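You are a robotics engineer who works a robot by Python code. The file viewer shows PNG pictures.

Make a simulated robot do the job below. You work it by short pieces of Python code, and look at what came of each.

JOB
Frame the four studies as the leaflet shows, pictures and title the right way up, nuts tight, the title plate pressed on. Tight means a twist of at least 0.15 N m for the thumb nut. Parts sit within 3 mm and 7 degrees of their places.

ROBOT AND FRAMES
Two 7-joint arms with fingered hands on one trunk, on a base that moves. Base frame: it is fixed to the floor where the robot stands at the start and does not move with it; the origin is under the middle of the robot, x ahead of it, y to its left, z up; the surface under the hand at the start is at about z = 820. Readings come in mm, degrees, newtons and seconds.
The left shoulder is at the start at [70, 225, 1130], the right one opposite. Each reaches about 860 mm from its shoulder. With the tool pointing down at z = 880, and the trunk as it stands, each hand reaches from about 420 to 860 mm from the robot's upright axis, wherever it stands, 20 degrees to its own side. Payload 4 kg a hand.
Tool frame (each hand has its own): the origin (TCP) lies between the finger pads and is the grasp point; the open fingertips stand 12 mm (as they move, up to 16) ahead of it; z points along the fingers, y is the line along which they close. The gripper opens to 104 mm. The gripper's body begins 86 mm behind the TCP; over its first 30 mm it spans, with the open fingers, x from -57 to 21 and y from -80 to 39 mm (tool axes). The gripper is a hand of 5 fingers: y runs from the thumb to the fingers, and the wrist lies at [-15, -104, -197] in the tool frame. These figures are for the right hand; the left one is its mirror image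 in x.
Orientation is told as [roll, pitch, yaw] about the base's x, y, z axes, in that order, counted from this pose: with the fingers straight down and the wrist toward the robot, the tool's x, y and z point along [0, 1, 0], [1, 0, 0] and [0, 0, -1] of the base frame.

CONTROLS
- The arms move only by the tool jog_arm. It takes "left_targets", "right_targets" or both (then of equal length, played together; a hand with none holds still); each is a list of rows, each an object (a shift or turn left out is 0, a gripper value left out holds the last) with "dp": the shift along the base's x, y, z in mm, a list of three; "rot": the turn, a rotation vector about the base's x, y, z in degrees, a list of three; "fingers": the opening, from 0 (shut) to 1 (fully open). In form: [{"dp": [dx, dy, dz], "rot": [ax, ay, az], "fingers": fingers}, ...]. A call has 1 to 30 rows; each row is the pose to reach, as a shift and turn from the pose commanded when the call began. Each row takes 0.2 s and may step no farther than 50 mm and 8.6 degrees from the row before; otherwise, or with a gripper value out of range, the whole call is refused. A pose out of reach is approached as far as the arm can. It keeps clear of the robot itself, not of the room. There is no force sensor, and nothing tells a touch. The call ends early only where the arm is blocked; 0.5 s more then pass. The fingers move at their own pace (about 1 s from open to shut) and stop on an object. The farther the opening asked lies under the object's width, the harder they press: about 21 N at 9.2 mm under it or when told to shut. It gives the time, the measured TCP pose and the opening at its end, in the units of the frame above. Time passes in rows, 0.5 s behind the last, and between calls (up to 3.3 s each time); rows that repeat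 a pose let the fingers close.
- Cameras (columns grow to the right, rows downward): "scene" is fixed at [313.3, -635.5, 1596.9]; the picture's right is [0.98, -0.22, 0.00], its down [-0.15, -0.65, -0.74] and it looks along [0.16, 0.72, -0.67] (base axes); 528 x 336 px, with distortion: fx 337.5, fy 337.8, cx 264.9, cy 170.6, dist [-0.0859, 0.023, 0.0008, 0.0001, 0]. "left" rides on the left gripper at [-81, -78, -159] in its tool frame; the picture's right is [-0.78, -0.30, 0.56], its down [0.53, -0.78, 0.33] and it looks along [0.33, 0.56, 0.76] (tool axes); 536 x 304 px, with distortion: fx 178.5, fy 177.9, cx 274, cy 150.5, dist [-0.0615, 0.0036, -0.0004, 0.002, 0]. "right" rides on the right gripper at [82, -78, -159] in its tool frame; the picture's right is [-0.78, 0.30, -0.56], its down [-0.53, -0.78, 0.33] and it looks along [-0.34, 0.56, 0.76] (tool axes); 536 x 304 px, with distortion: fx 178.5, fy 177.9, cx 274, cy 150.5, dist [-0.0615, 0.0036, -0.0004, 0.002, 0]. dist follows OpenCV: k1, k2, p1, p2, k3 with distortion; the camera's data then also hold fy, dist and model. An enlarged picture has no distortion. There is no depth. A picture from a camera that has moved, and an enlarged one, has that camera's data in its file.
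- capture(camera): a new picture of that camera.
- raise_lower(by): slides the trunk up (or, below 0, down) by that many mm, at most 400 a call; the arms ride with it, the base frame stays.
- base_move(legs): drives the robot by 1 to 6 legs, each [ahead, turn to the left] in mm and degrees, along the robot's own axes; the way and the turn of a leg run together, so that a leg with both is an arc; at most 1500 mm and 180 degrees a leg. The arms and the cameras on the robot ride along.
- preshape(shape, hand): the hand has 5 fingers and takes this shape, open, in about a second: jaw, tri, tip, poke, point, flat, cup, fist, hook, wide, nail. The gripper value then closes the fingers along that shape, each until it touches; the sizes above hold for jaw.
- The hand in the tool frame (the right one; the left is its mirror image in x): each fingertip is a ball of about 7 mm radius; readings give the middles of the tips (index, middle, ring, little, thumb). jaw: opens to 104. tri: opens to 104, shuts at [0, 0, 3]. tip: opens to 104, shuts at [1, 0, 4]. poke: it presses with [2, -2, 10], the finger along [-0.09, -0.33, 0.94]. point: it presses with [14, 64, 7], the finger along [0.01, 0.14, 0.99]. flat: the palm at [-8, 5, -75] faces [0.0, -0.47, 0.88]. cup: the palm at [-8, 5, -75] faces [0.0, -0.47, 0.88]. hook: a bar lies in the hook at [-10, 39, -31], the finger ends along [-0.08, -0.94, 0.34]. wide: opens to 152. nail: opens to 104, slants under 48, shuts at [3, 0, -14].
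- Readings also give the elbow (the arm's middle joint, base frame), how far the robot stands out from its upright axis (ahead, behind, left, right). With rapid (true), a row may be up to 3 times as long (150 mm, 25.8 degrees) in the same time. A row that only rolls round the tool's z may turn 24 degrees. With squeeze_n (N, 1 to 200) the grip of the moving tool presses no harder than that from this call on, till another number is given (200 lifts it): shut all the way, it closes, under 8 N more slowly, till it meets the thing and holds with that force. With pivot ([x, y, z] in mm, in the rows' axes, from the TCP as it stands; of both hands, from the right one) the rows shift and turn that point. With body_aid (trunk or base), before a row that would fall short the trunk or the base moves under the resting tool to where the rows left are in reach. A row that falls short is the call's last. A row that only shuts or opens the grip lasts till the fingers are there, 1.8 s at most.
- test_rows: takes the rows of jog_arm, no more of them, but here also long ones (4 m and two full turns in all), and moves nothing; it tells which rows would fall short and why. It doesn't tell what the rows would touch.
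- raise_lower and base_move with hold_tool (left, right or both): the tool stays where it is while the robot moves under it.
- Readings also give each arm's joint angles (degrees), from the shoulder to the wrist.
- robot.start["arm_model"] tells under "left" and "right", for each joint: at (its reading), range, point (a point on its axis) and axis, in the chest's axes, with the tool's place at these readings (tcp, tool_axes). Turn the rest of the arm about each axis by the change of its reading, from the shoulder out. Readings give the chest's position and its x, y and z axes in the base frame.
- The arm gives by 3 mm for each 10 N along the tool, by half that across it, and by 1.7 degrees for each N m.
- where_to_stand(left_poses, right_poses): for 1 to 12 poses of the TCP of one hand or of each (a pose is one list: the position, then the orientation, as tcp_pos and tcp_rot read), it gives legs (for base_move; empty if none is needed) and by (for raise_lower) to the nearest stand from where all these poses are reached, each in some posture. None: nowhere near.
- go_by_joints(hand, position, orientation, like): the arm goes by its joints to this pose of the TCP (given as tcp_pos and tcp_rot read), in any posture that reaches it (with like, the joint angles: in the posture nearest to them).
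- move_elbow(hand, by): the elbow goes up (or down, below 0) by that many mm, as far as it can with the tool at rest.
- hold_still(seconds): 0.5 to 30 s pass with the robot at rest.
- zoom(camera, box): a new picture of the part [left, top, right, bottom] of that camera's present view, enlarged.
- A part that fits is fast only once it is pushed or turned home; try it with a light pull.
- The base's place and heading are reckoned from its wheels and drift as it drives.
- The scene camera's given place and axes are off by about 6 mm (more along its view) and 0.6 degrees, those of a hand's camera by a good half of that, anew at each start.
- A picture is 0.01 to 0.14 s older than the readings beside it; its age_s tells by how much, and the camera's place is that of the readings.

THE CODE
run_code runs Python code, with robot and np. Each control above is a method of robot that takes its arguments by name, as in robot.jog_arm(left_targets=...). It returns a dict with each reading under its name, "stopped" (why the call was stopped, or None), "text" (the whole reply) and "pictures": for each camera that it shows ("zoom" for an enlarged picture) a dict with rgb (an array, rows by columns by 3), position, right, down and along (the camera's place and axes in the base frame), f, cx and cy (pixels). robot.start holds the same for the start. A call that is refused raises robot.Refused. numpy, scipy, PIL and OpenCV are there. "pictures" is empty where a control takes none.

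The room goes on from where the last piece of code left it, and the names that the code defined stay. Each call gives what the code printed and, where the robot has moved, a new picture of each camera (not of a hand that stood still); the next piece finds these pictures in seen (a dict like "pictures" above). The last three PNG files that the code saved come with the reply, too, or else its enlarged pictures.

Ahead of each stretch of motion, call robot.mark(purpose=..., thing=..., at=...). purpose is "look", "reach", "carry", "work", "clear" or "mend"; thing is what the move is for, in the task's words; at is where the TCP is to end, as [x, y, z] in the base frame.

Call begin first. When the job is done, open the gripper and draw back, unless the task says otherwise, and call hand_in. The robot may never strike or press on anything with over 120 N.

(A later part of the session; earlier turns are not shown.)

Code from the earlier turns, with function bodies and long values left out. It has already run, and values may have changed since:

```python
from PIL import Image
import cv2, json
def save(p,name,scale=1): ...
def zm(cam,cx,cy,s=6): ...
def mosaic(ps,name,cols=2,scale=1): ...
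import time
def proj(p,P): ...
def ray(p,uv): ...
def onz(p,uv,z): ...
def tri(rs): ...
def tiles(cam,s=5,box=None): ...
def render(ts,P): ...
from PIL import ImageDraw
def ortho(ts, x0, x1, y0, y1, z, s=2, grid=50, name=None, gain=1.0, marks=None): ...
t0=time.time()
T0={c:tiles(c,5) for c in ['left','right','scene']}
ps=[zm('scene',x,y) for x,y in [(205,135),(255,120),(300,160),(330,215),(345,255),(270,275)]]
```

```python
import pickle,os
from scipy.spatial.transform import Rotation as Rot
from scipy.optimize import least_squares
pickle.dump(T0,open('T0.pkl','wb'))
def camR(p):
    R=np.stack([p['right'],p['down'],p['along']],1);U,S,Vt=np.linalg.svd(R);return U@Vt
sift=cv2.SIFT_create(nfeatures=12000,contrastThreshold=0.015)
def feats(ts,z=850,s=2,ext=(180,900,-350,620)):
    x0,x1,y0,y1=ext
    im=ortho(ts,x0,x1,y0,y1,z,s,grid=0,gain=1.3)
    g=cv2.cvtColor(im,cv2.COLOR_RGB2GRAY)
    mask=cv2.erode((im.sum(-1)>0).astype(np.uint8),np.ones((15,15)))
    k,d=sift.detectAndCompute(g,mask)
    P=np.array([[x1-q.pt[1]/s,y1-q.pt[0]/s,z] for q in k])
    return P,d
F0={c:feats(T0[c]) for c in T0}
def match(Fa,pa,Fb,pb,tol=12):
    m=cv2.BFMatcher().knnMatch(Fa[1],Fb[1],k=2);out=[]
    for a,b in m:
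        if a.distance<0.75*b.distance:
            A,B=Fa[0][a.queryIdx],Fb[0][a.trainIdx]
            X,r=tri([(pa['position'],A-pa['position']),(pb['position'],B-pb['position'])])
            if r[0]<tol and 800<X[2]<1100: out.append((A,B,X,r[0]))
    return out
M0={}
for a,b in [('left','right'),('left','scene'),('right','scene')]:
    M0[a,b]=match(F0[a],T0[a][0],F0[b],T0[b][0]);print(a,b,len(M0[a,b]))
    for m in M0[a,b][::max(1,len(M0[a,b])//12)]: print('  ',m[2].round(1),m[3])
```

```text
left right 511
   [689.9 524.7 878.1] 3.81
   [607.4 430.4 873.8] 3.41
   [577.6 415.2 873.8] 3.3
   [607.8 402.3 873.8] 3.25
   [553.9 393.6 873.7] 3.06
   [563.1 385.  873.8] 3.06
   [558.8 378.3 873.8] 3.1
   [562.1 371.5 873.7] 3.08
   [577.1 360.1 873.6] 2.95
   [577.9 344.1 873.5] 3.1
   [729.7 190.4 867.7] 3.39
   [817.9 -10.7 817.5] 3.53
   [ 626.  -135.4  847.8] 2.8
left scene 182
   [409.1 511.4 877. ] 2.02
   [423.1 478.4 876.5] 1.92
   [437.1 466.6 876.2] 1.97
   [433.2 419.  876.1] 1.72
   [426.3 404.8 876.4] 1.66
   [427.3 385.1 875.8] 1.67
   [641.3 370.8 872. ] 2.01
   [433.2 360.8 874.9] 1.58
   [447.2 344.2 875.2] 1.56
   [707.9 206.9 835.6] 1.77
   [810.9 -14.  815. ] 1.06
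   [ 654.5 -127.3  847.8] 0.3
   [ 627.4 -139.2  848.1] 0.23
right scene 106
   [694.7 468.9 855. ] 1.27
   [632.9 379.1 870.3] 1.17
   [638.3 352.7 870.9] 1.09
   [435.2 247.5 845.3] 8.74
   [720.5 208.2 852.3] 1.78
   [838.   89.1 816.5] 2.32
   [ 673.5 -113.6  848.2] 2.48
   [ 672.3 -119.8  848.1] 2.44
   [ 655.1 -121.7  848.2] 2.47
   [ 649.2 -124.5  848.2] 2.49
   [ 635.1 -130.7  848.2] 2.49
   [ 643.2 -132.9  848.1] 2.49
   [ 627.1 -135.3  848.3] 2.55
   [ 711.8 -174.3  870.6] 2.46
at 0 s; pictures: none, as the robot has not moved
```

```python
def corr(p,e):
    # e: 3 shift (camera axes, mm), 3 rot (camera axes, deg)
    R=camR(p);R2=R@Rot.from_rotvec(np.radians(e[3:])).as_matrix()
    q=dict(p);q['position']=p['position']+R@e[:3];q['right'],q['down'],q['along']=R2.T
    return q
cams=['left','right','scene']
obs=[]
for (a,b),ms in M0.items():
    for A,B,X,r in ms:
        if r>5: continue
        da=camR(T0[a][0]).T@(A-T0[a][0]['position']);db=camR(T0[b][0]).T@(B-T0[b][0]['position'])
        obs.append((cams.index(a),cams.index(b),da/np.linalg.norm(da),db/np.linalg.norm(db)))
ia=np.array([o[0] for o in obs]);ib=np.array([o[1] for o in obs]);DA=np.array([o[2] for o in obs]);DB=np.array([o[3] for o in obs])
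sig=np.array([[3.5]*3+[.35]*3,[3.5]*3+[.35]*3,[6,6,9,.6,.6,.6]])/1.3
def geo(x):
    ps=[corr(T0[c][0],x[6*i:6*i+6]) for i,c in enumerate(cams)]
    O=np.array([p['position'] for p in ps]);R=np.array([camR(p) for p in ps])
    a=np.einsum('nij,nj->ni',R[ia],DA);b=np.einsum('nij,nj->ni',R[ib],DB)
    n=np.cross(a,b);nn=np.linalg.norm(n,axis=1);w=O[ib]-O[ia]
    ta=np.einsum('ni,ni->n',np.cross(w,b),n)/nn**2
    return np.einsum('ni,ni->n',w,n)/nn,O[ia]+a*ta[:,None]
def res(x):
    g,X=geo(x);g=g/0.3
    return np.r_[g/np.sqrt(1+(g/2)**2)*0.5,x/sig.ravel()]
x=least_squares(lambda x:np.r_[geo(x)[0],x/sig.ravel()],np.zeros(18),loss='soft_l1').x
x=least_squares(res,x).x
g,X=geo(x);print(x.reshape(3,6).round(2),np.median(abs(g)))
E={c:x[6*i:6*i+6] for i,c in enumerate(cams)}
C0={c:[corr(p,E[c]) for p in T0[c]] for c in cams}
ok=abs(g)<0.4
sel=ok&(X[:,0]<660)&(X[:,1]>310)&(X[:,0]>400)&(abs(X[:,2]-874)<6)
A=np.c_[X[sel,:2]-[530,420],np.ones(sel.sum())];print('studies plane',np.linalg.lstsq(A,X[sel,2],rcond=None)[0],sel.sum())
print(X[ok&(X[:,2]<825)].round(1))
print(X[ok&(X[:,0]<600)&(X[:,1]<300)].round(1))
```

```text
[[-0.1  -0.46 -0.64  0.28 -0.2   0.05]
 [-0.96  0.55 -0.69 -0.35  0.04 -0.13]
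 [ 3.23  1.22  1.95  0.02 -0.14 -0.27]] 0.06501052425808525
studies plane [-1.23094456e-04  3.17968902e-03  8.73889952e+02] 470
[[ 809.8    5.6  818.8]
 [ 809.8    5.6  818.8]
 [ 811.6   -2.6  819. ]
 [ 816.3  -11.5  818.6]
 [ 810.4  -13.5  818.5]
 [ 756.   -32.9  818.4]
 [ 746.2 -162.1  817.5]
 [ 810.7    4.9  817.8]
 [ 810.7    4.9  817.8]
 [ 811.3  -14.2  817.6]
 [ 811.3  -14.2  817.6]
 [ 756.4  -33.2  817.9]
 [ 834.7   87.6  817.7]
 [ 834.7   87.6  817.7]
 [ 834.7   87.6  817.7]
 [ 811.     5.4  817.2]
 [ 811.     5.4  817.2]
 [ 811.7  -13.7  817.1]
 [ 756.6  -33.   817.6]
 [ 754.3  -50.3  817.6]
 [ 745.2 -171.7  817.5]
 [ 774.5 -212.8  817.4]]
[[425.6 238.6 853.7]]
at 0 s; pictures: none, as the robot has not moved
```

```python
ortho(C0['right'],280,640,-30,330,850,4,grid=20,name='a.png',gain=1.5)
ortho(C0['left'],280,640,-30,330,850,4,grid=20,name='b.png',gain=1.5)
```

```text
at 0 s; pictures: a.png, b.png
```

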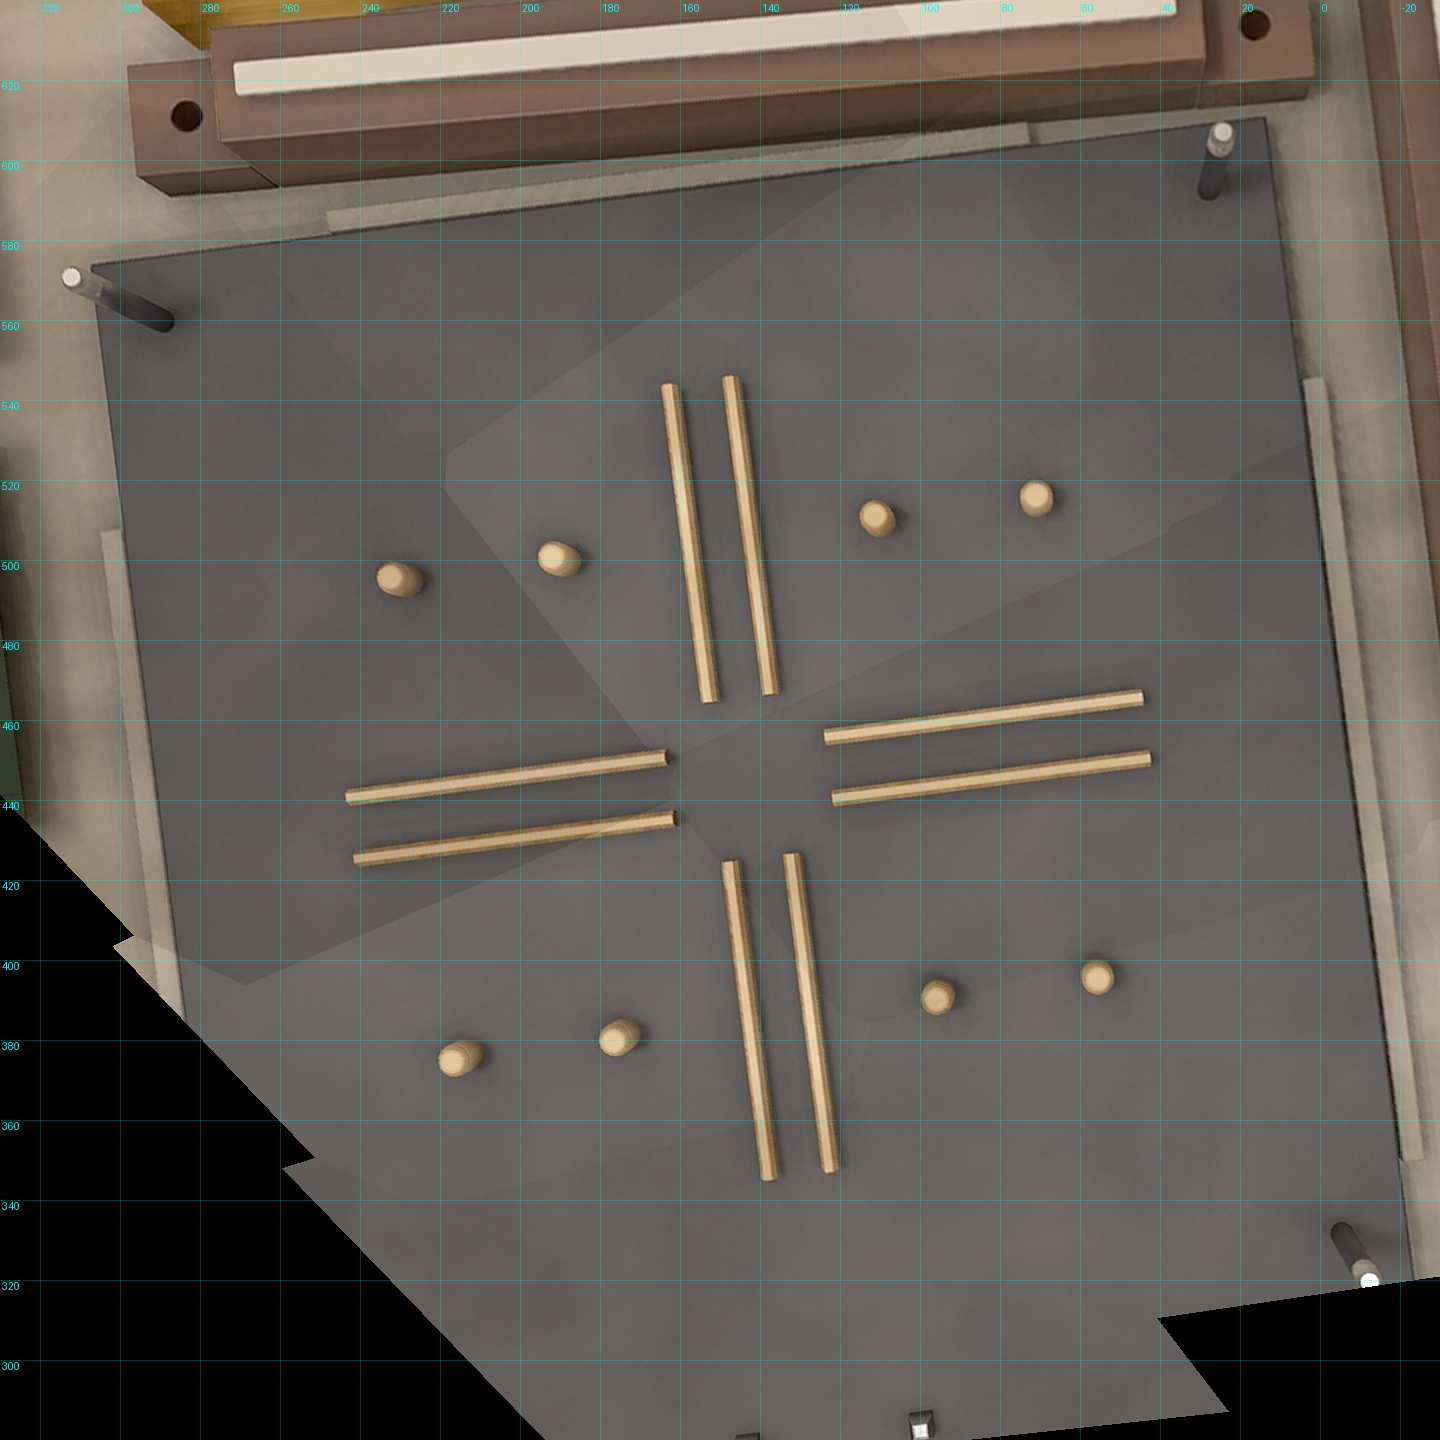

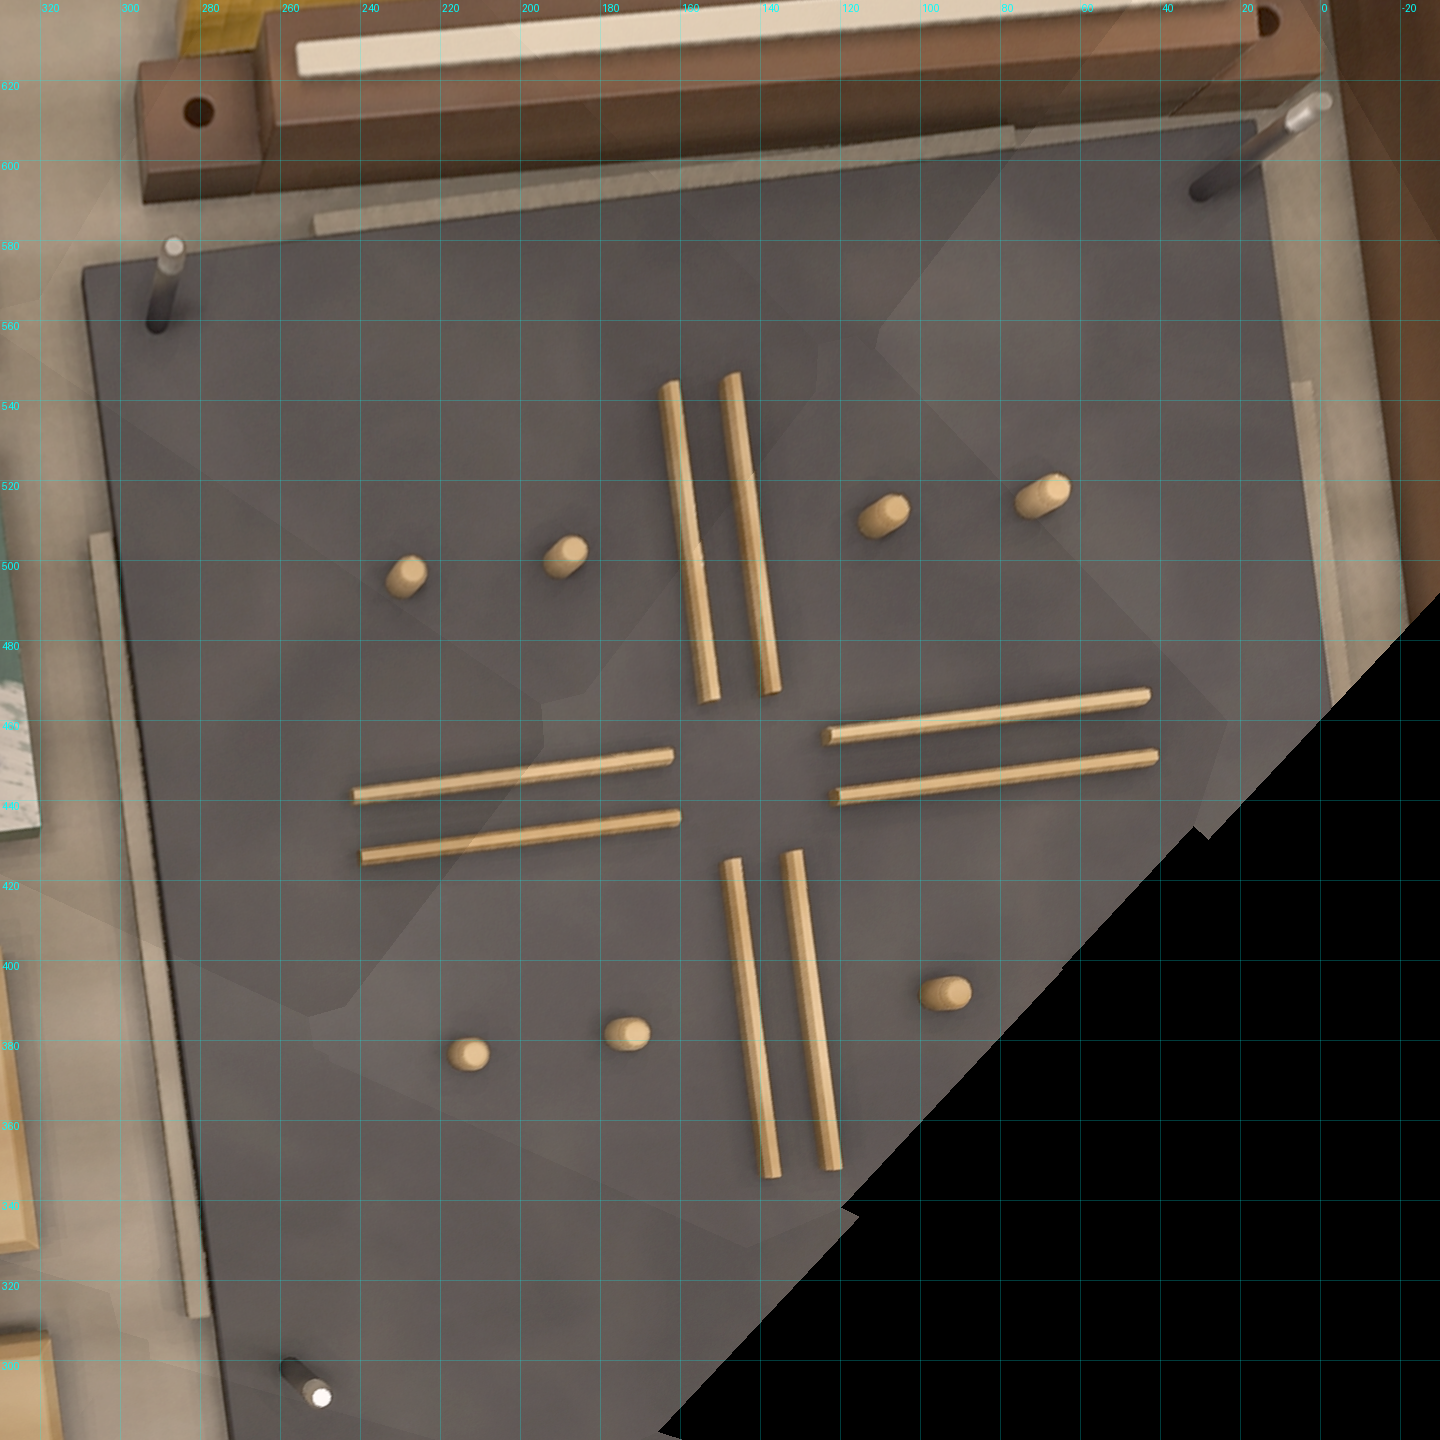

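```python
def opt(ts,uv,x1,y1,s,z):
    P=np.array([x1-uv[1]/s,y1-uv[0]/s,z]);o=ts[0]['position'];return (o,P-o)
Rp=[(390,578),(552,556),(875,516),(1036,495),(452,1062),(613,1039),(936,998),(71,277),(1223,132),(92,265),(1266,117),(186,116),(1255,25),(219,141),(1205,58),(669,384),(350,797),(170,196),(1027,123)]
Lp=[(413,571),(574,550),(896,509),(1057,488),(475,1054),(636,1033),(957,993),(174,246),(1323,101),(84,268),(1256,120),(199,112),(1264,21),(275,125),(1259,42),(673,381),(355,795),(143,203),(1014,126)]
nm=['d']*7+['stud']*2+['corner']*2+['hole']*2+['railtop']*2+['rib']*2+['railfoot','fence']
for n,a,b in zip(nm,Rp,Lp):
    X,r=tri([opt(C0['right'],a,640,330,4,850),opt(C0['left'],b,640,330,4,850)]);print(n,X.round(1),r)
ortho(C0['right'],340,740,-290,20,860,4,grid=20,name='a.png',gain=1.3)
ortho(C0['scene'],340,740,-290,20,860,4,grid=20,name='b.png',gain=1.3)
```

```text
d [494.6 229.  859.2] [0.02, 0.02]
d [500.  189.4 858.8] [0.06, 0.06]
d [510.  110.3 858.5] [0.09, 0.09]
d [515.1  70.9 858.5] [0.09, 0.09]
d [376.3 213.8 859.3] [0.13, 0.13]
d [381.6 174.4 859.1] [0.1, 0.1]
d [391.5  95.3 858.3] [0.15, 0.15]
stud [560.5 290.5 888.5] [0.04, 0.04]
stud [594.   27.5 887.6] [0.13, 0.13]
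corner [574.6 308.8 846.6] [0.07, 0.07]
corner [612.2  13.  845.9] [0.0, 0.0]
hole [609.1 280.9 855.3] [0.02, 0.02]
hole [632.4  16.7 853.7] [0.15, 0.15]
railtop [597.2 264.8 871.7] [0.06, 0.06]
railtop [617.2  30.3 871.1] [0.0, 0.0]
rib [543.8 162.4 851.8] [0.21, 0.21]
rib [440.9 241.7 852.1] [0.06, 0.06]
railfoot [594.6 293.2 838.8] [0.11, 0.11]
fence [611.2  73.4 844.7] [0.1, 0.1]
at 0 s; pictures: a.png, b.png
```

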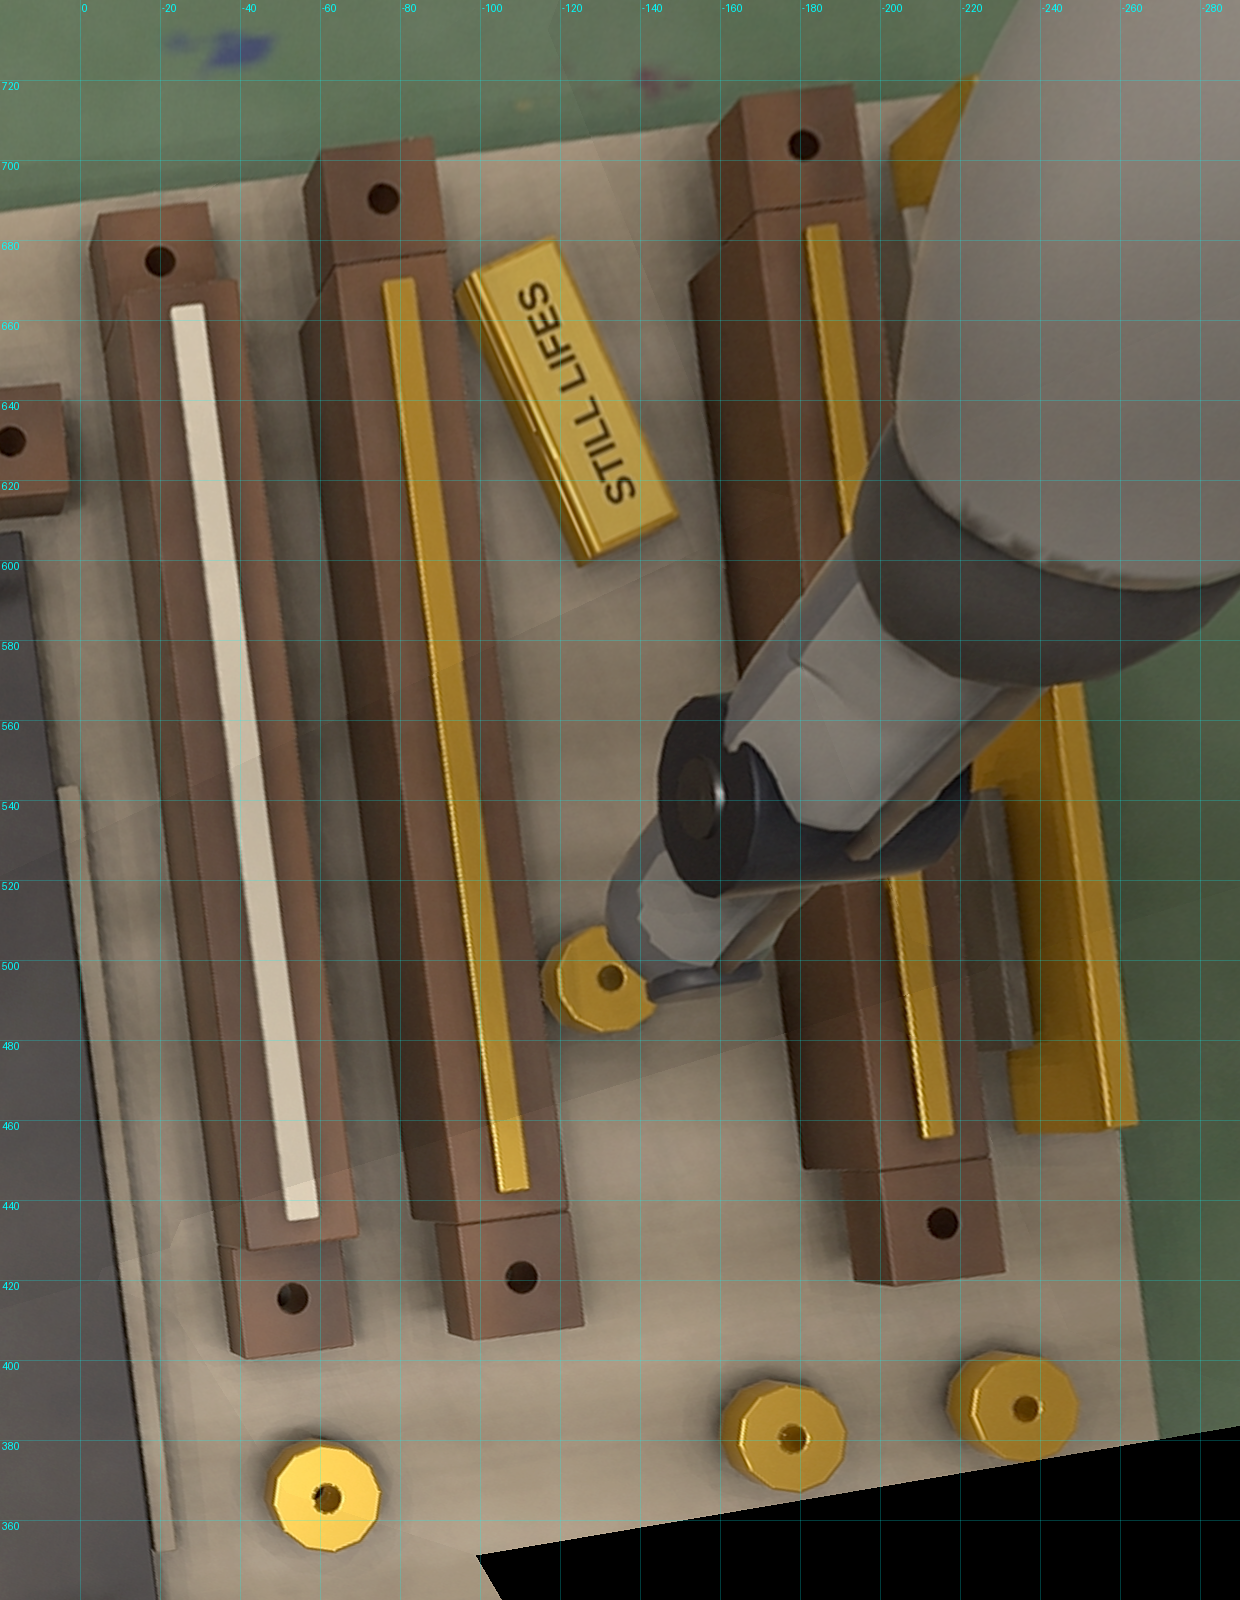

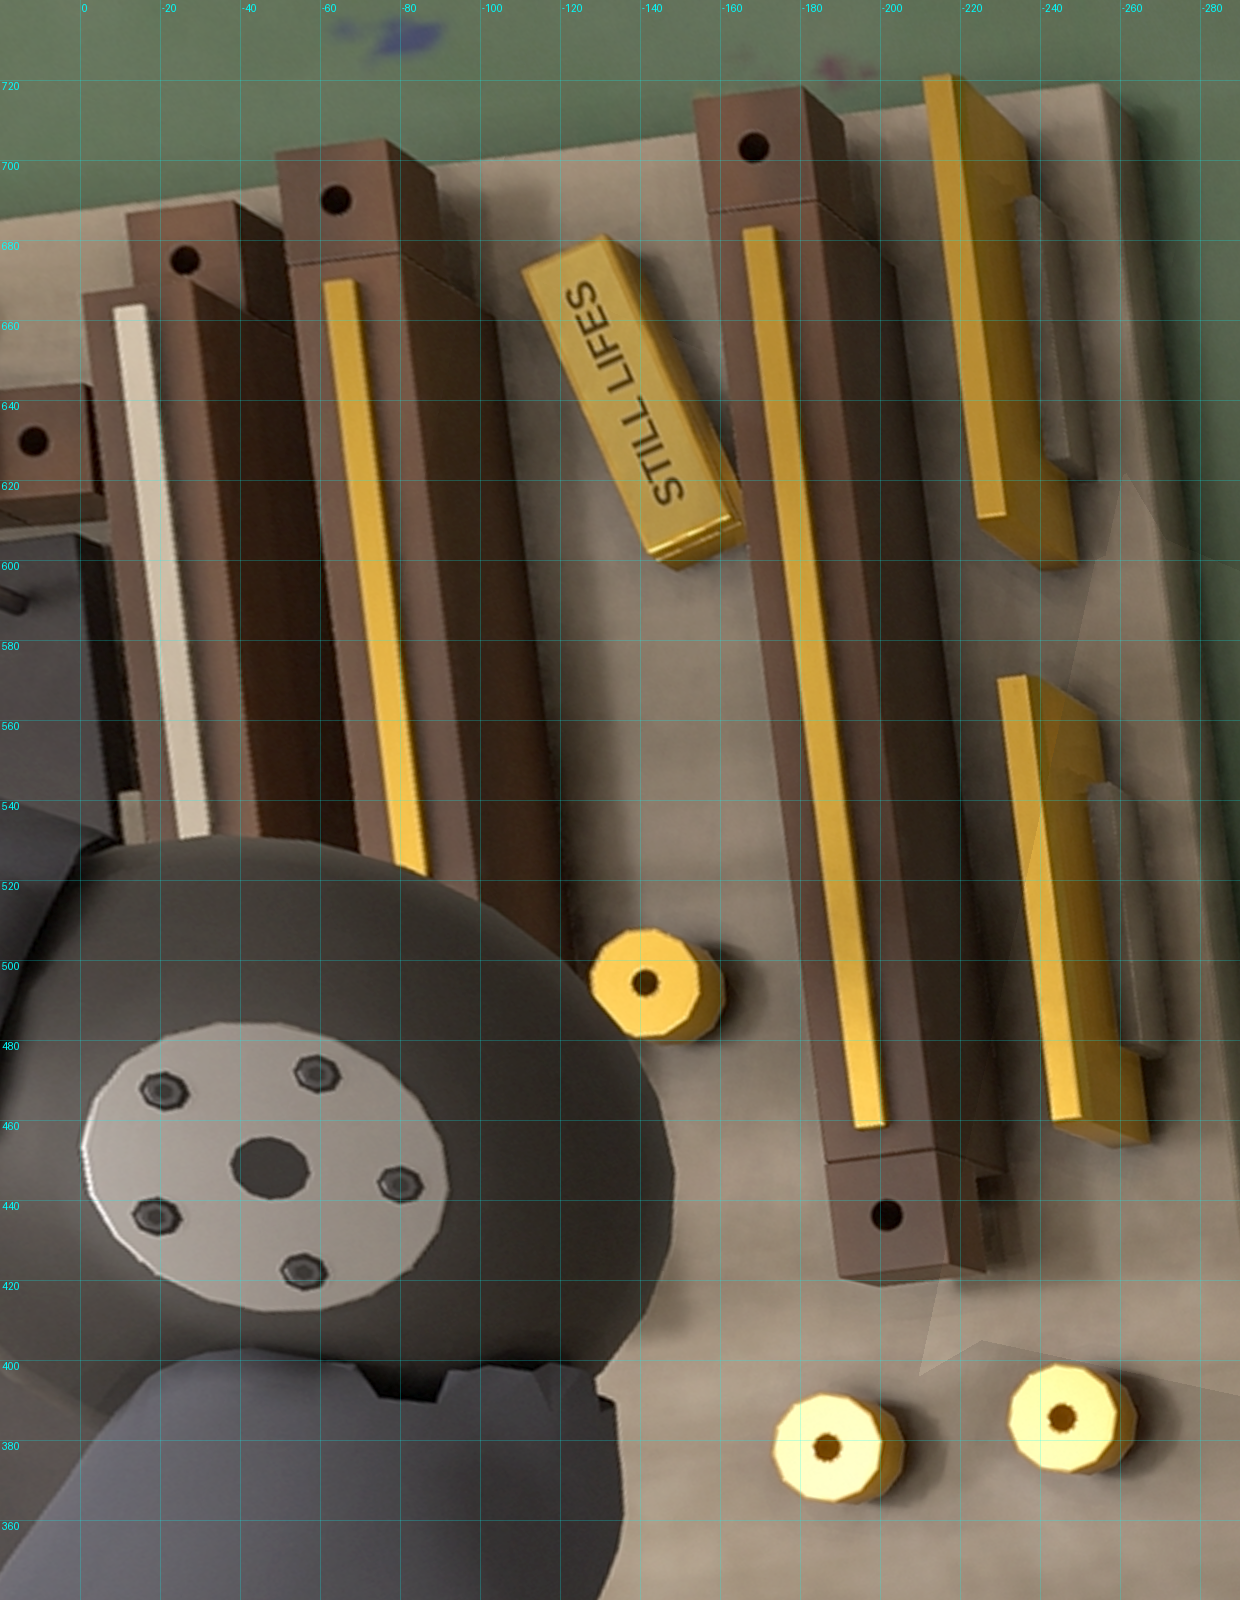

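```python
Rp=[(160,262),(383,199),(803,145),(942,1223),(611,978),(793,1439),(1025,1408),(553,238),(679,514),(594,556),(1138,1124),(1108,1126),(1081,682),(890,147)]
Lp=[(185,260),(335,200),(753,147),(886,1215),(645,983),(827,1447),(1062,1417),(603,235),(731,513),(650,556),(1082,1117),(1052,1120),(1026,676),(990,160)]
nm=['W2 far hole','G1 far','G2 far','G2 near','nutA','nutC','nutD','plate','plate','plate','bar','bar','bar','-']
for n,a,b in zip(nm,Rp,Lp):
    X,r=tri([opt(C0['right'],a,740,20,4,860),opt(C0['scene'],b,740,20,4,860)]);print(n,X.round(1),r)
def po(ts,uv,x1,y1,s,z0,z):
    o,d=opt(ts,uv,x1,y1,s,z0);return o+d*(z-o[2])/d[2]
print('W2 near',po(C0['right'],(293,1298),740,20,4,860,854),'G1 near',po(C0['right'],(521,1277),740,20,4,860,870),'nutB',po(C0['right'],(327,1498),740,20,4,860,851))
for uv in [(922,77),(951,73),(977,519),(1006,515),(997,679)]: print(po(C0['scene'],uv,740,20,4,860,876).round(1))
ortho(C0['left'],200,680,270,580,874,3.4,grid=20,name='a.png',gain=1.3)
ortho(C0['scene'],190,520,270,580,862,3.4,grid=20,name='b.png',gain=1.3)
a=ortho(C0['left'],590,700,0,330,875,4.5,grid=20,gain=1.3);b=ortho(C0['right'],590,700,0,330,875,4.5,grid=20,gain=1.3);c=ortho(C0['scene'],590,700,0,330,875,4.5,grid=20,gain=1.3)
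mosaic([a,b,c],'c.png',1)
```

```text
W2 far hole [677.8 -21.2 853.8] [0.15, 0.15]
G1 far [684.3 -72.3 870.9] [0.1, 0.1]
G2 far [ 697.7 -174.9  870.4] [0.04, 0.04]
G2 near [ 434.6 -208.2  871.3] [0.16, 0.16]
nutA [ 496.2 -136.2  852.4] [0.09, 0.09]
nutC [ 378.9 -182.3  852.7] [0.09, 0.09]
nutD [ 386.7 -241.5  852.4] [0.2, 0.2]
plate [ 686.7 -123.   848.7] [0.17, 0.17]
plate [ 616.  -155.4  848.5] [0.29, 0.29]
plate [ 605.6 -134.1  847.4] [0.25, 0.25]
bar [ 458.7 -256.2  870.9] [0.11, 0.11]
bar [ 458.1 -248.9  870.9] [0.24, 0.24]
bar [ 566.9 -242.5  870.9] [0.33, 0.33]
- [ 713.3 -215.1  838.7] [1.98, 1.98]
W2 near [414.99160789 -54.85453022 854.        ] G1 near [ 421.4757946  -106.25636233  870.        ] nutB [363.69576397 -64.33387547 851.        ]
[ 711.9 -219.8  876. ]
[ 712.9 -226.8  876. ]
[ 603.9 -233.2  876. ]
[ 604.8 -240.3  876. ]
[ 564.7 -238.1  876. ]
at 0 s; pictures: a.png, b.png, c.png
```

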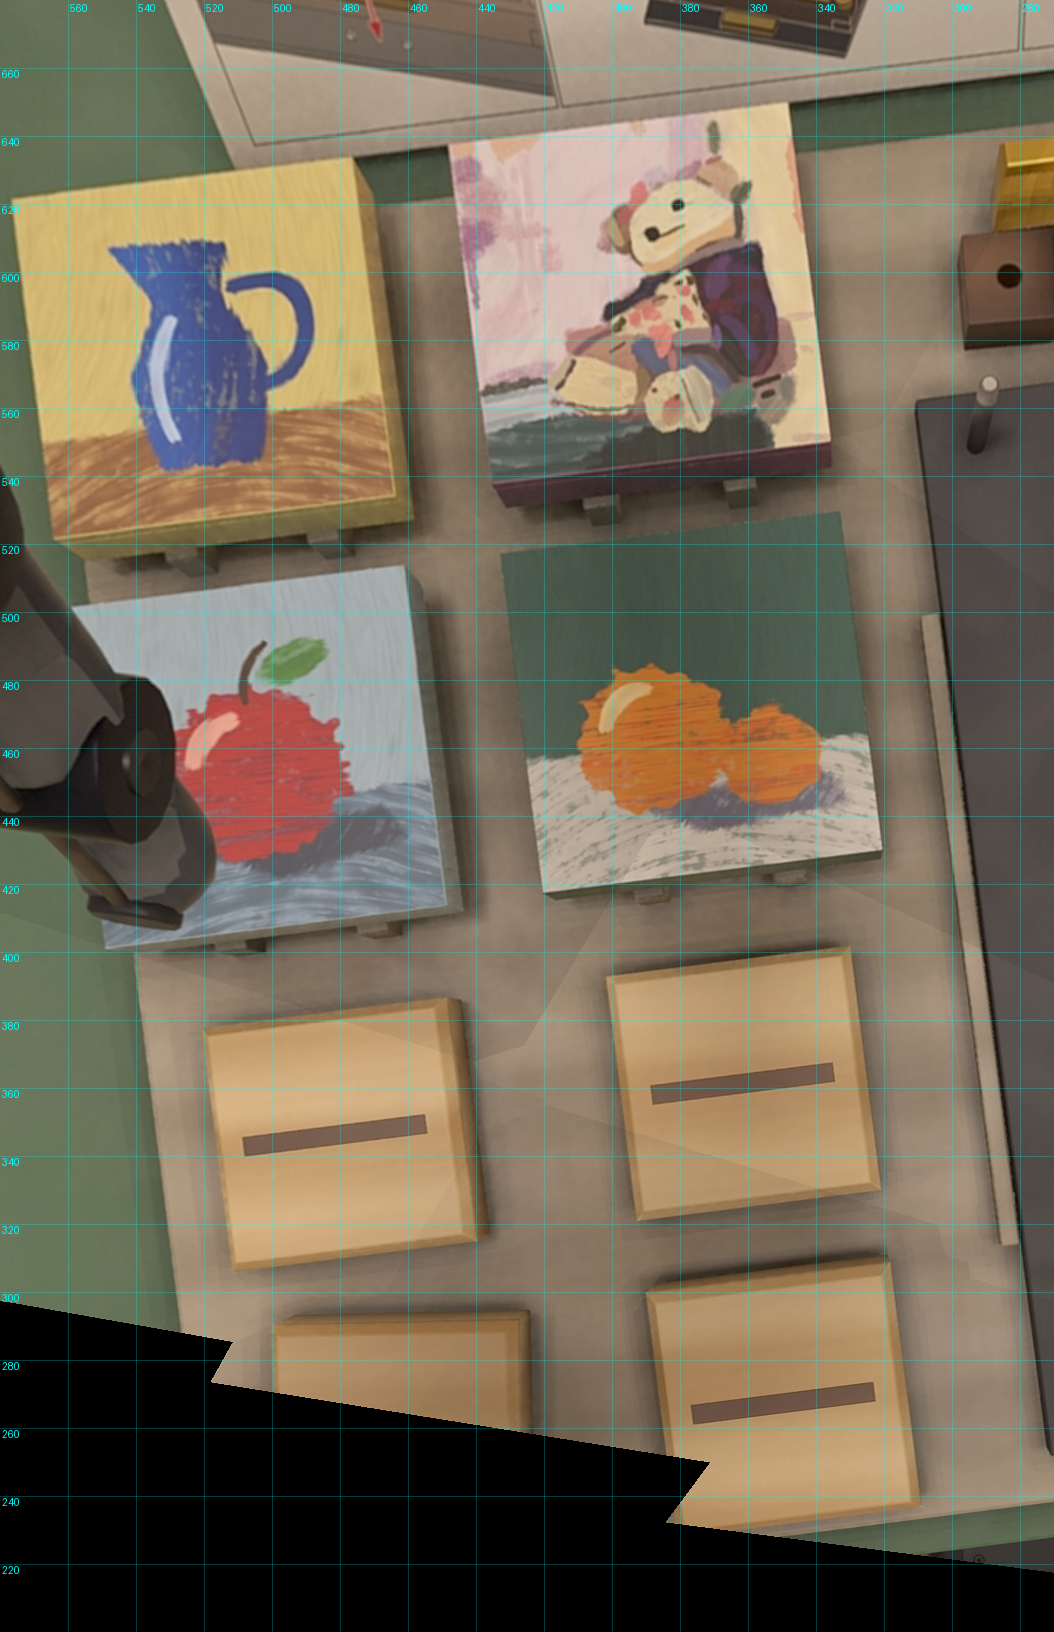

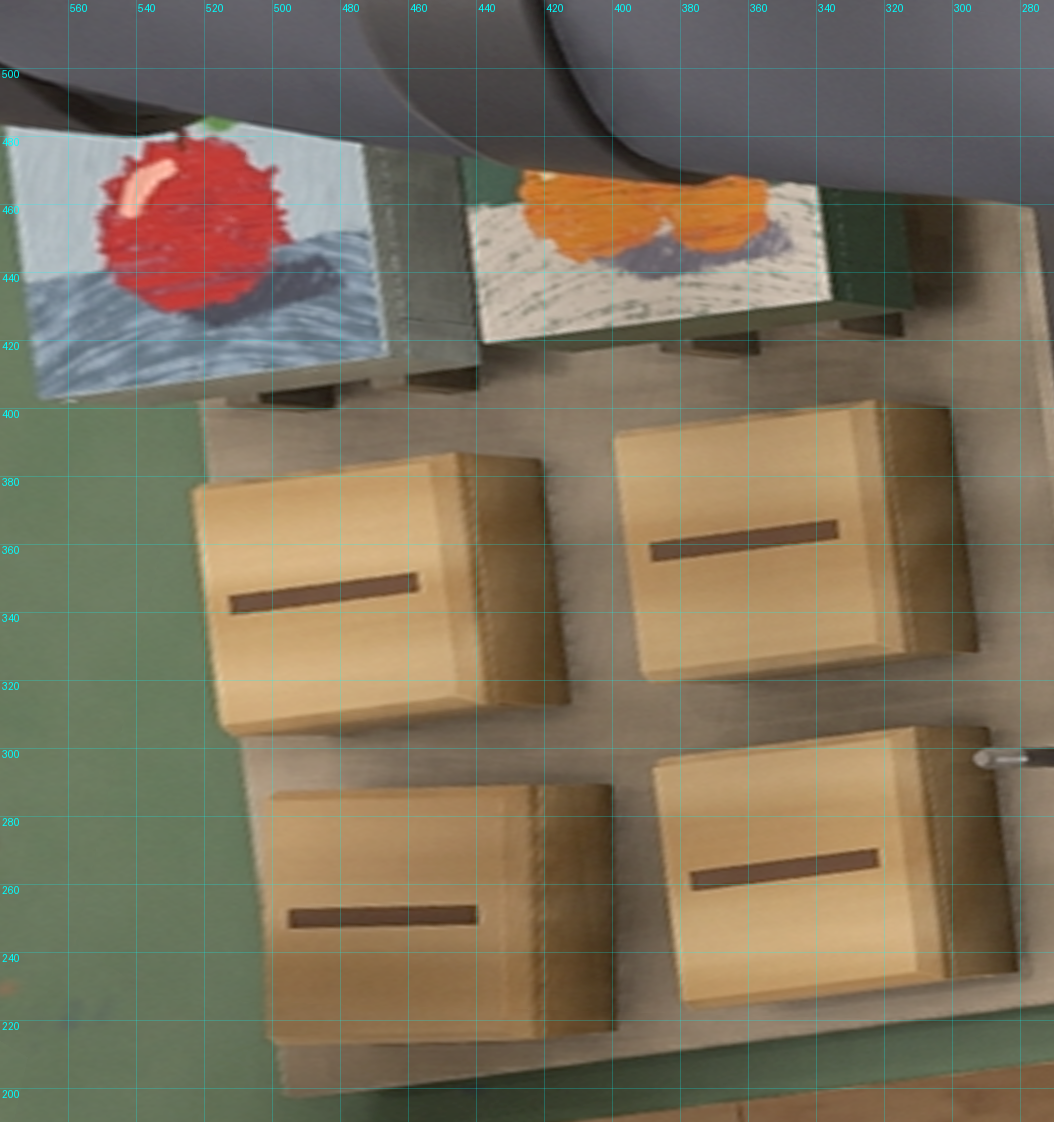

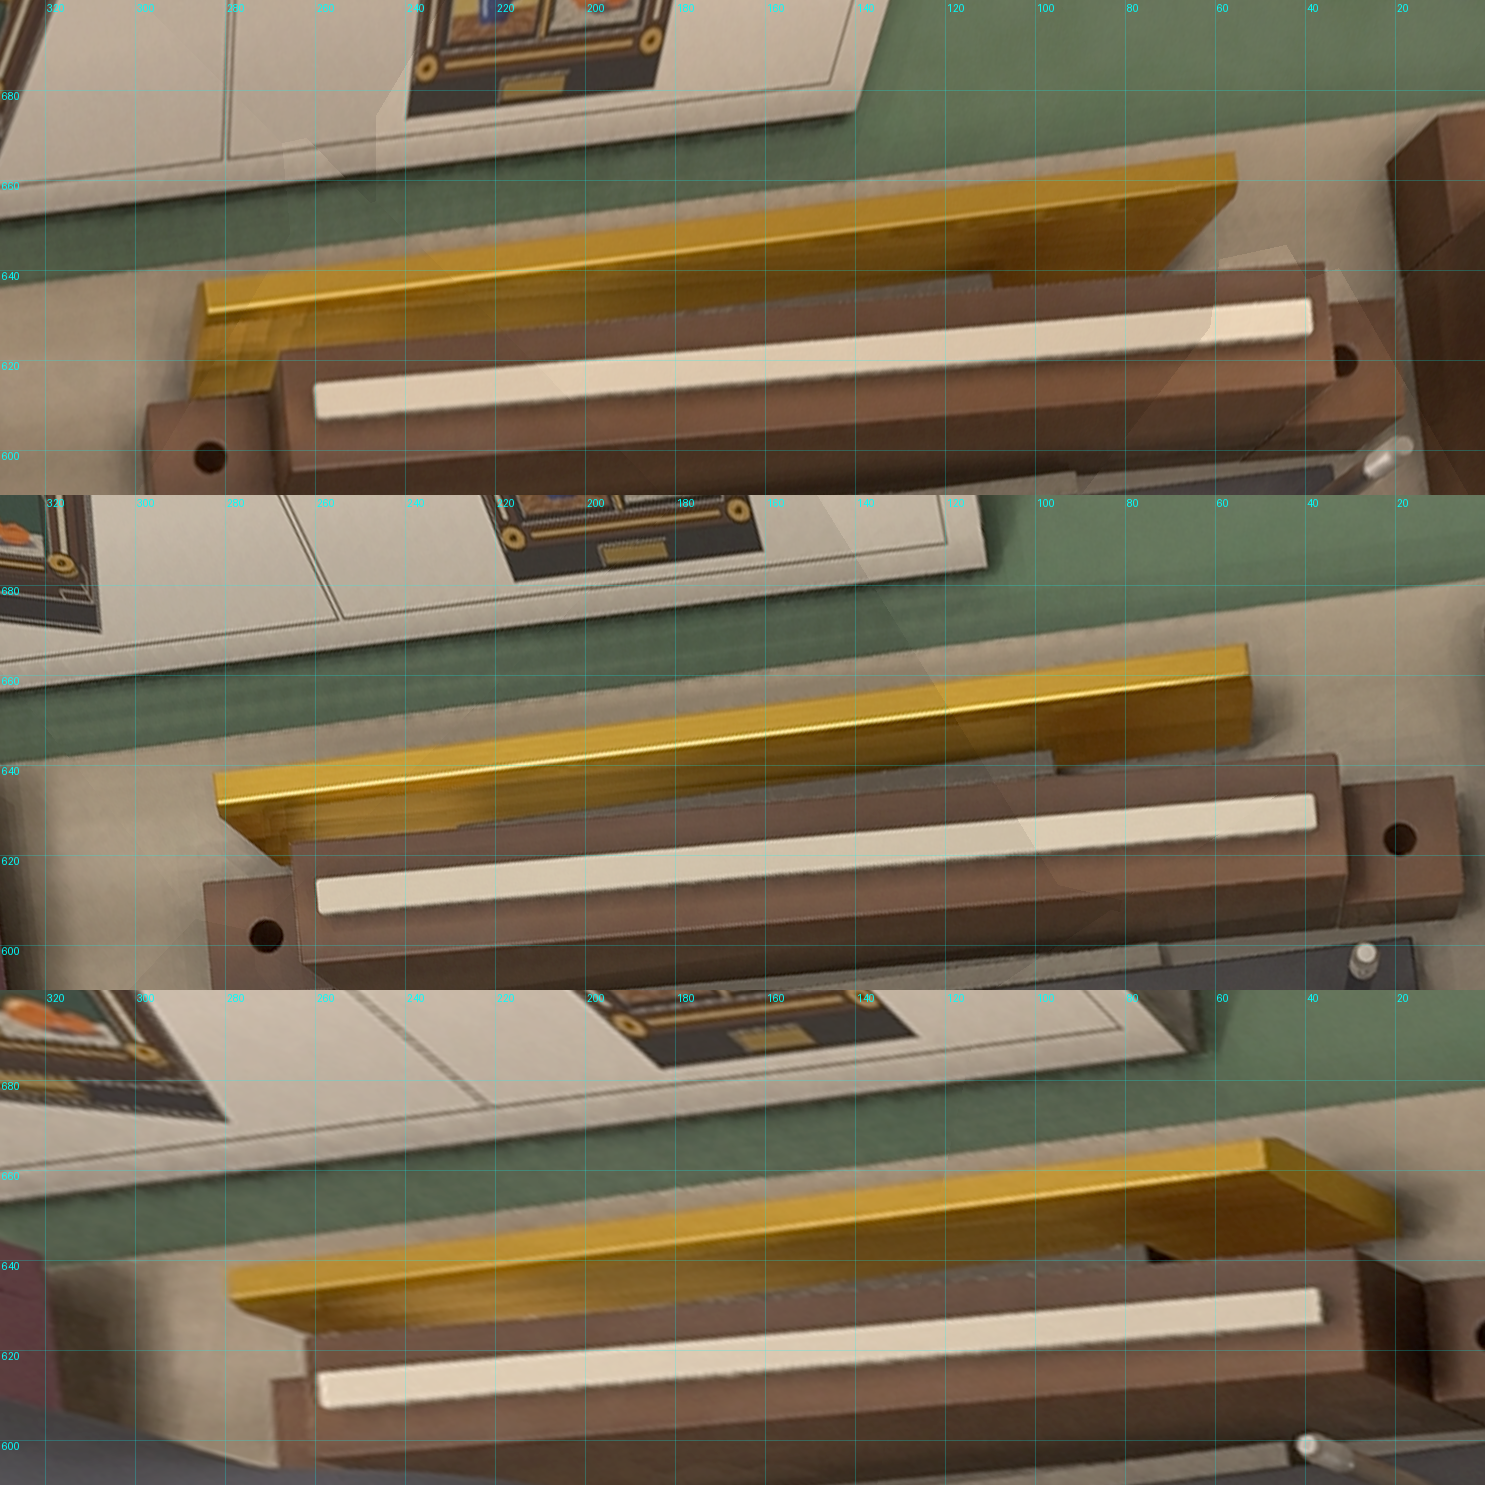

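```python
AM=robot.start['arm_model']
R0=np.array([[0,1,0],[1,0,0],[0,0,-1]],float).T
def rpyR(rpy): return Rot.from_euler('xyz',rpy,degrees=True).as_matrix()@R0
def Rrpy(R): return Rot.from_matrix(R@R0.T).as_euler('xyz',degrees=True)
def rod(a,t):
    K=np.array([[0,-a[2],a[1]],[a[2],0,-a[0]],[-a[1],a[0],0]]);return np.eye(3)+np.sin(t)*K+(1-np.cos(t))*K@K
for h in AM:
    m=AM[h];m['A']=np.array(m['axis'])/np.linalg.norm(m['axis'],axis=1)[:,None];m['P']=np.array(m['point']);m['lo']=np.array(m['range'])[:,0];m['hi']=np.array(m['range'])[:,1]
def fk(h,q):
    m=AM[h];R=np.eye(3);t=np.zeros(3);ax=[];pt=[]
    for i in range(7):
        ax.append(R@m['A'][i]);pt.append(R@m['P'][i]+t)
        Ri=rod(m['A'][i],np.radians(q[i]-m['at'][i]));t=R@(m['P'][i]-Ri@m['P'][i])+t;R=R@Ri
    return R@np.array(m['tcp'])+t,R@np.array(m['tool_axes']).T,np.array(ax),np.array(pt)
def ik(h,p,R,q0,n=60,margin=2):
    m=AM[h];q=np.array(q0,float);mid=(m['lo']+m['hi'])/2;half=(m['hi']-m['lo'])/2
    for it in range(n):
        pp,RR,ax,pt=fk(h,q)
        e=np.r_[p-pp,200*Rot.from_matrix(R@RR.T).as_rotvec()]
        J=np.r_[np.cross(ax,pp-pt).T,200*ax.T]
        Ji=J.T@np.linalg.inv(J@J.T+25*np.eye(6))
        s=(q-mid)/half;g=-0.15*s**5 if it<n-8 else 0*s
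        dq=np.degrees(Ji@e+(np.eye(7)-Ji@J)@g);dq*=min(1,20/max(abs(dq).max(),1e-9))
        q=np.clip(q+dq,m['lo']+margin,m['hi']-margin)
    pp,RR,ax,pt=fk(h,q)
    return q,np.linalg.norm(p-pp)+200*np.linalg.norm(Rot.from_matrix(R@RR.T).as_rotvec()),pt
YB=7.27;BC=np.array([445.7,142.3])
def B(u,v,z=0):
    c,s=np.cos(np.radians(YB)),np.sin(np.radians(YB));return np.array([BC[0]+c*u-s*v,BC[1]+s*u+c*v,z])
def reach(h,P,yaw,stand,q0=None):
    x,y,th,zc=stand;Rz=Rot.from_euler('z',th,degrees=True).as_matrix()
    p=Rz.T@(np.array(P)-[x,y,zc]);R=rpyR([0,0,yaw-th])
    q,e,pt=ik(h,p,R,AM[h]['at'] if q0 is None else q0)
    m=AM[h];mg=np.minimum(q-m['lo'],m['hi']-q)
    return q,e,mg.min(),mg.argmin()+1,Rz@pt[3]+[x,y,zc]
tasks=[('left',n,P,-83) for n,P in [('spNL',(250,465,855)),('spNR',(264,350,855)),('spFL',(345,483,855)),('jug',(578,520,868)),('bear',(595,392,868)),('TL',B(60,60,865)),('TR',B(60,-60,865)),('BL',B(-60,60,865)),('BR',B(-60,-60,865)),('railL',B(0,132,875))]]
tasks+=[('left','W1',(620,150,865),5),('left','bar',(650,165,870),7),('left','barp',B(0,0,880),7),('right','bar',(650,165,870),7),('right','barp',B(0,0,880),7)]
tasks+=[('right',n,P,97) for n,P in [('sb1',(660,-228,868)),('sb2',(512,-246,868)),('sbT',B(60,0,880)),('sbB',B(-60,0,880)),('W2',(546,-38,865)),('railR',B(0,-132,875)),('G2',(566,-191,865))]]
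tasks+=[('right','top',B(132,0,875),7),('right','bot',B(-132,0,875),7),('right','plate',(645,-133,848),114),('right','platep',B(-165,0,858),7)]
for stand in [(0,0,0,1130),(0,0,0,1300),(-120,0,0,1130),(-120,0,0,1250)]:
    print(stand)
    for h,n,P,yaw in tasks:
        q,e,mg,j,el=reach(h,P,yaw,stand);print('  ',h[0],n,'err %.0f margin %.0f j%d'%(e,mg,j),q.round(0),el.round(0)) if (e>1 or mg<15) else None
```

```text
(0, 0, 0, 1130)
   l spNL err 0 margin 13 j6 [ -43.   54.   54.  110.  105. -102.  -84.] [-45. 502. 991.]
   l jug err 15 margin 2 j4 [  81.   39.  -36.    4.   73. -104. -117.] [ 333.  424. 1106.]
   l barp err 0 margin 10 j4 [ 71.  47. -82. 134.  40. -96.  89.] [ 298.  452. 1055.]
   r bar err 0 margin 8 j2 [ 78. -15. -82.  47.  43. -69.  59.] [ 378. -123. 1070.]
   r bot err 0 margin 12 j2 [  96.  -11. -104.  119.   57.  -95.  126.] [ 389. -143. 1160.]
   r platep err 0 margin 9 j2 [  93.  -14. -106.  122.   56.  -99.  132.] [ 384. -124. 1141.]
(0, 0, 0, 1300)
   l jug err 69 margin 19 j6 [  53.   40.  -22.   24.   73.  -96. -116.] [ 286.  433. 1162.]
   r bar err 128 margin 2 j2 [ 63. -21. -81.  13.  32. -45.  53.] [ 339.  -88. 1165.]
   r sb1 err 30 margin 2 j4 [  68.   10.  -57.    4.   96.  -83. -113.] [ 378. -268. 1187.]
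   r top err 0 margin 12 j2 [ 56. -11. -82.  55.  20. -66.  69.] [ 337. -142. 1124.]
   r bot err 0 margin 14 j6 [  35.    0.  -92.  105.   -2. -101.   86.] [ 259. -206. 1029.]
   r plate err 41 margin 2 j4 [  67.    1.  -63.    4.   96.  -85. -120.] [ 377. -215. 1178.]
   r platep err 0 margin 14 j6 [  25.    1.  -90.  106.  -12. -101.   81.] [ 207. -211. 1000.]
(-120, 0, 0, 1130)
   l jug err 147 margin 8 j6 [  76.   39.  -29.   24.   66. -107. -105.] [ 208.  426. 1083.]
   l bear err 84 margin 16 j6 [ 75.  30. -33.  24.  73. -99. -95.] [ 237.  378. 1071.]
   r bar err 166 margin 11 j2 [ 80. -12. -85.  24.  50. -57.  47.] [ 263. -135. 1075.]
   r sb1 err 120 margin 22 j6 [ 79.  18. -55.  24.  90. -93. -93.] [ 266. -310. 1081.]
   r sbT err 31 margin 2 j2 [ 83. -21. -58.   5.  90. -75. -75.] [ 251.  -91. 1105.]
   r G2 err 17 margin 23 j4 [ 77.  16. -55.  25.  93. -91. -91.] [ 266. -300. 1070.]
   r top err 49 margin 2 j2 [ 81. -21. -78.  21.  48. -60.  45.] [ 248.  -89. 1088.]
   r plate err 126 margin 19 j6 [  78.   10.  -59.   24.   91.  -96. -101.] [ 273. -266. 1074.]
(-120, 0, 0, 1250)
   l jug err 134 margin 25 j4 [  61.   38.  -27.   27.   74.  -86. -108.] [ 192.  419. 1135.]
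   l bear err 102 margin 2 j4 [  73.   23.  -34.    4.   71.  -88. -111.] [ 250.  341. 1177.]
   r bar err 183 margin 2 j2 [ 69. -21. -96.   4.  57. -42.  44.] [ 230.  -88. 1140.]
   r sb1 err 139 margin 22 j4 [ 69.  17. -58.  24.  93. -85. -99.] [ 254. -306. 1148.]
   r sbT err 34 margin 2 j2 [ 71. -21. -64.   5.  93. -66. -82.] [ 238.  -90. 1161.]
   r W2 err 24 margin 22 j4 [ 67.   2. -60.  24.  92. -75. -87.] [ 258. -221. 1130.]
   r G2 err 35 margin 2 j4 [  73.    7.  -58.    4.   95.  -84. -108.] [ 267. -250. 1161.]
   r top err 179 margin 2 j2 [ 70. -21. -86.   4.  48. -44.  44.] [ 234.  -88. 1150.]
   r plate err 148 margin 22 j4 [  69.   10.  -62.   24.   92.  -88. -106.] [ 259. -263. 1141.]
at 0 s; pictures: none, as the robot has not moved
```

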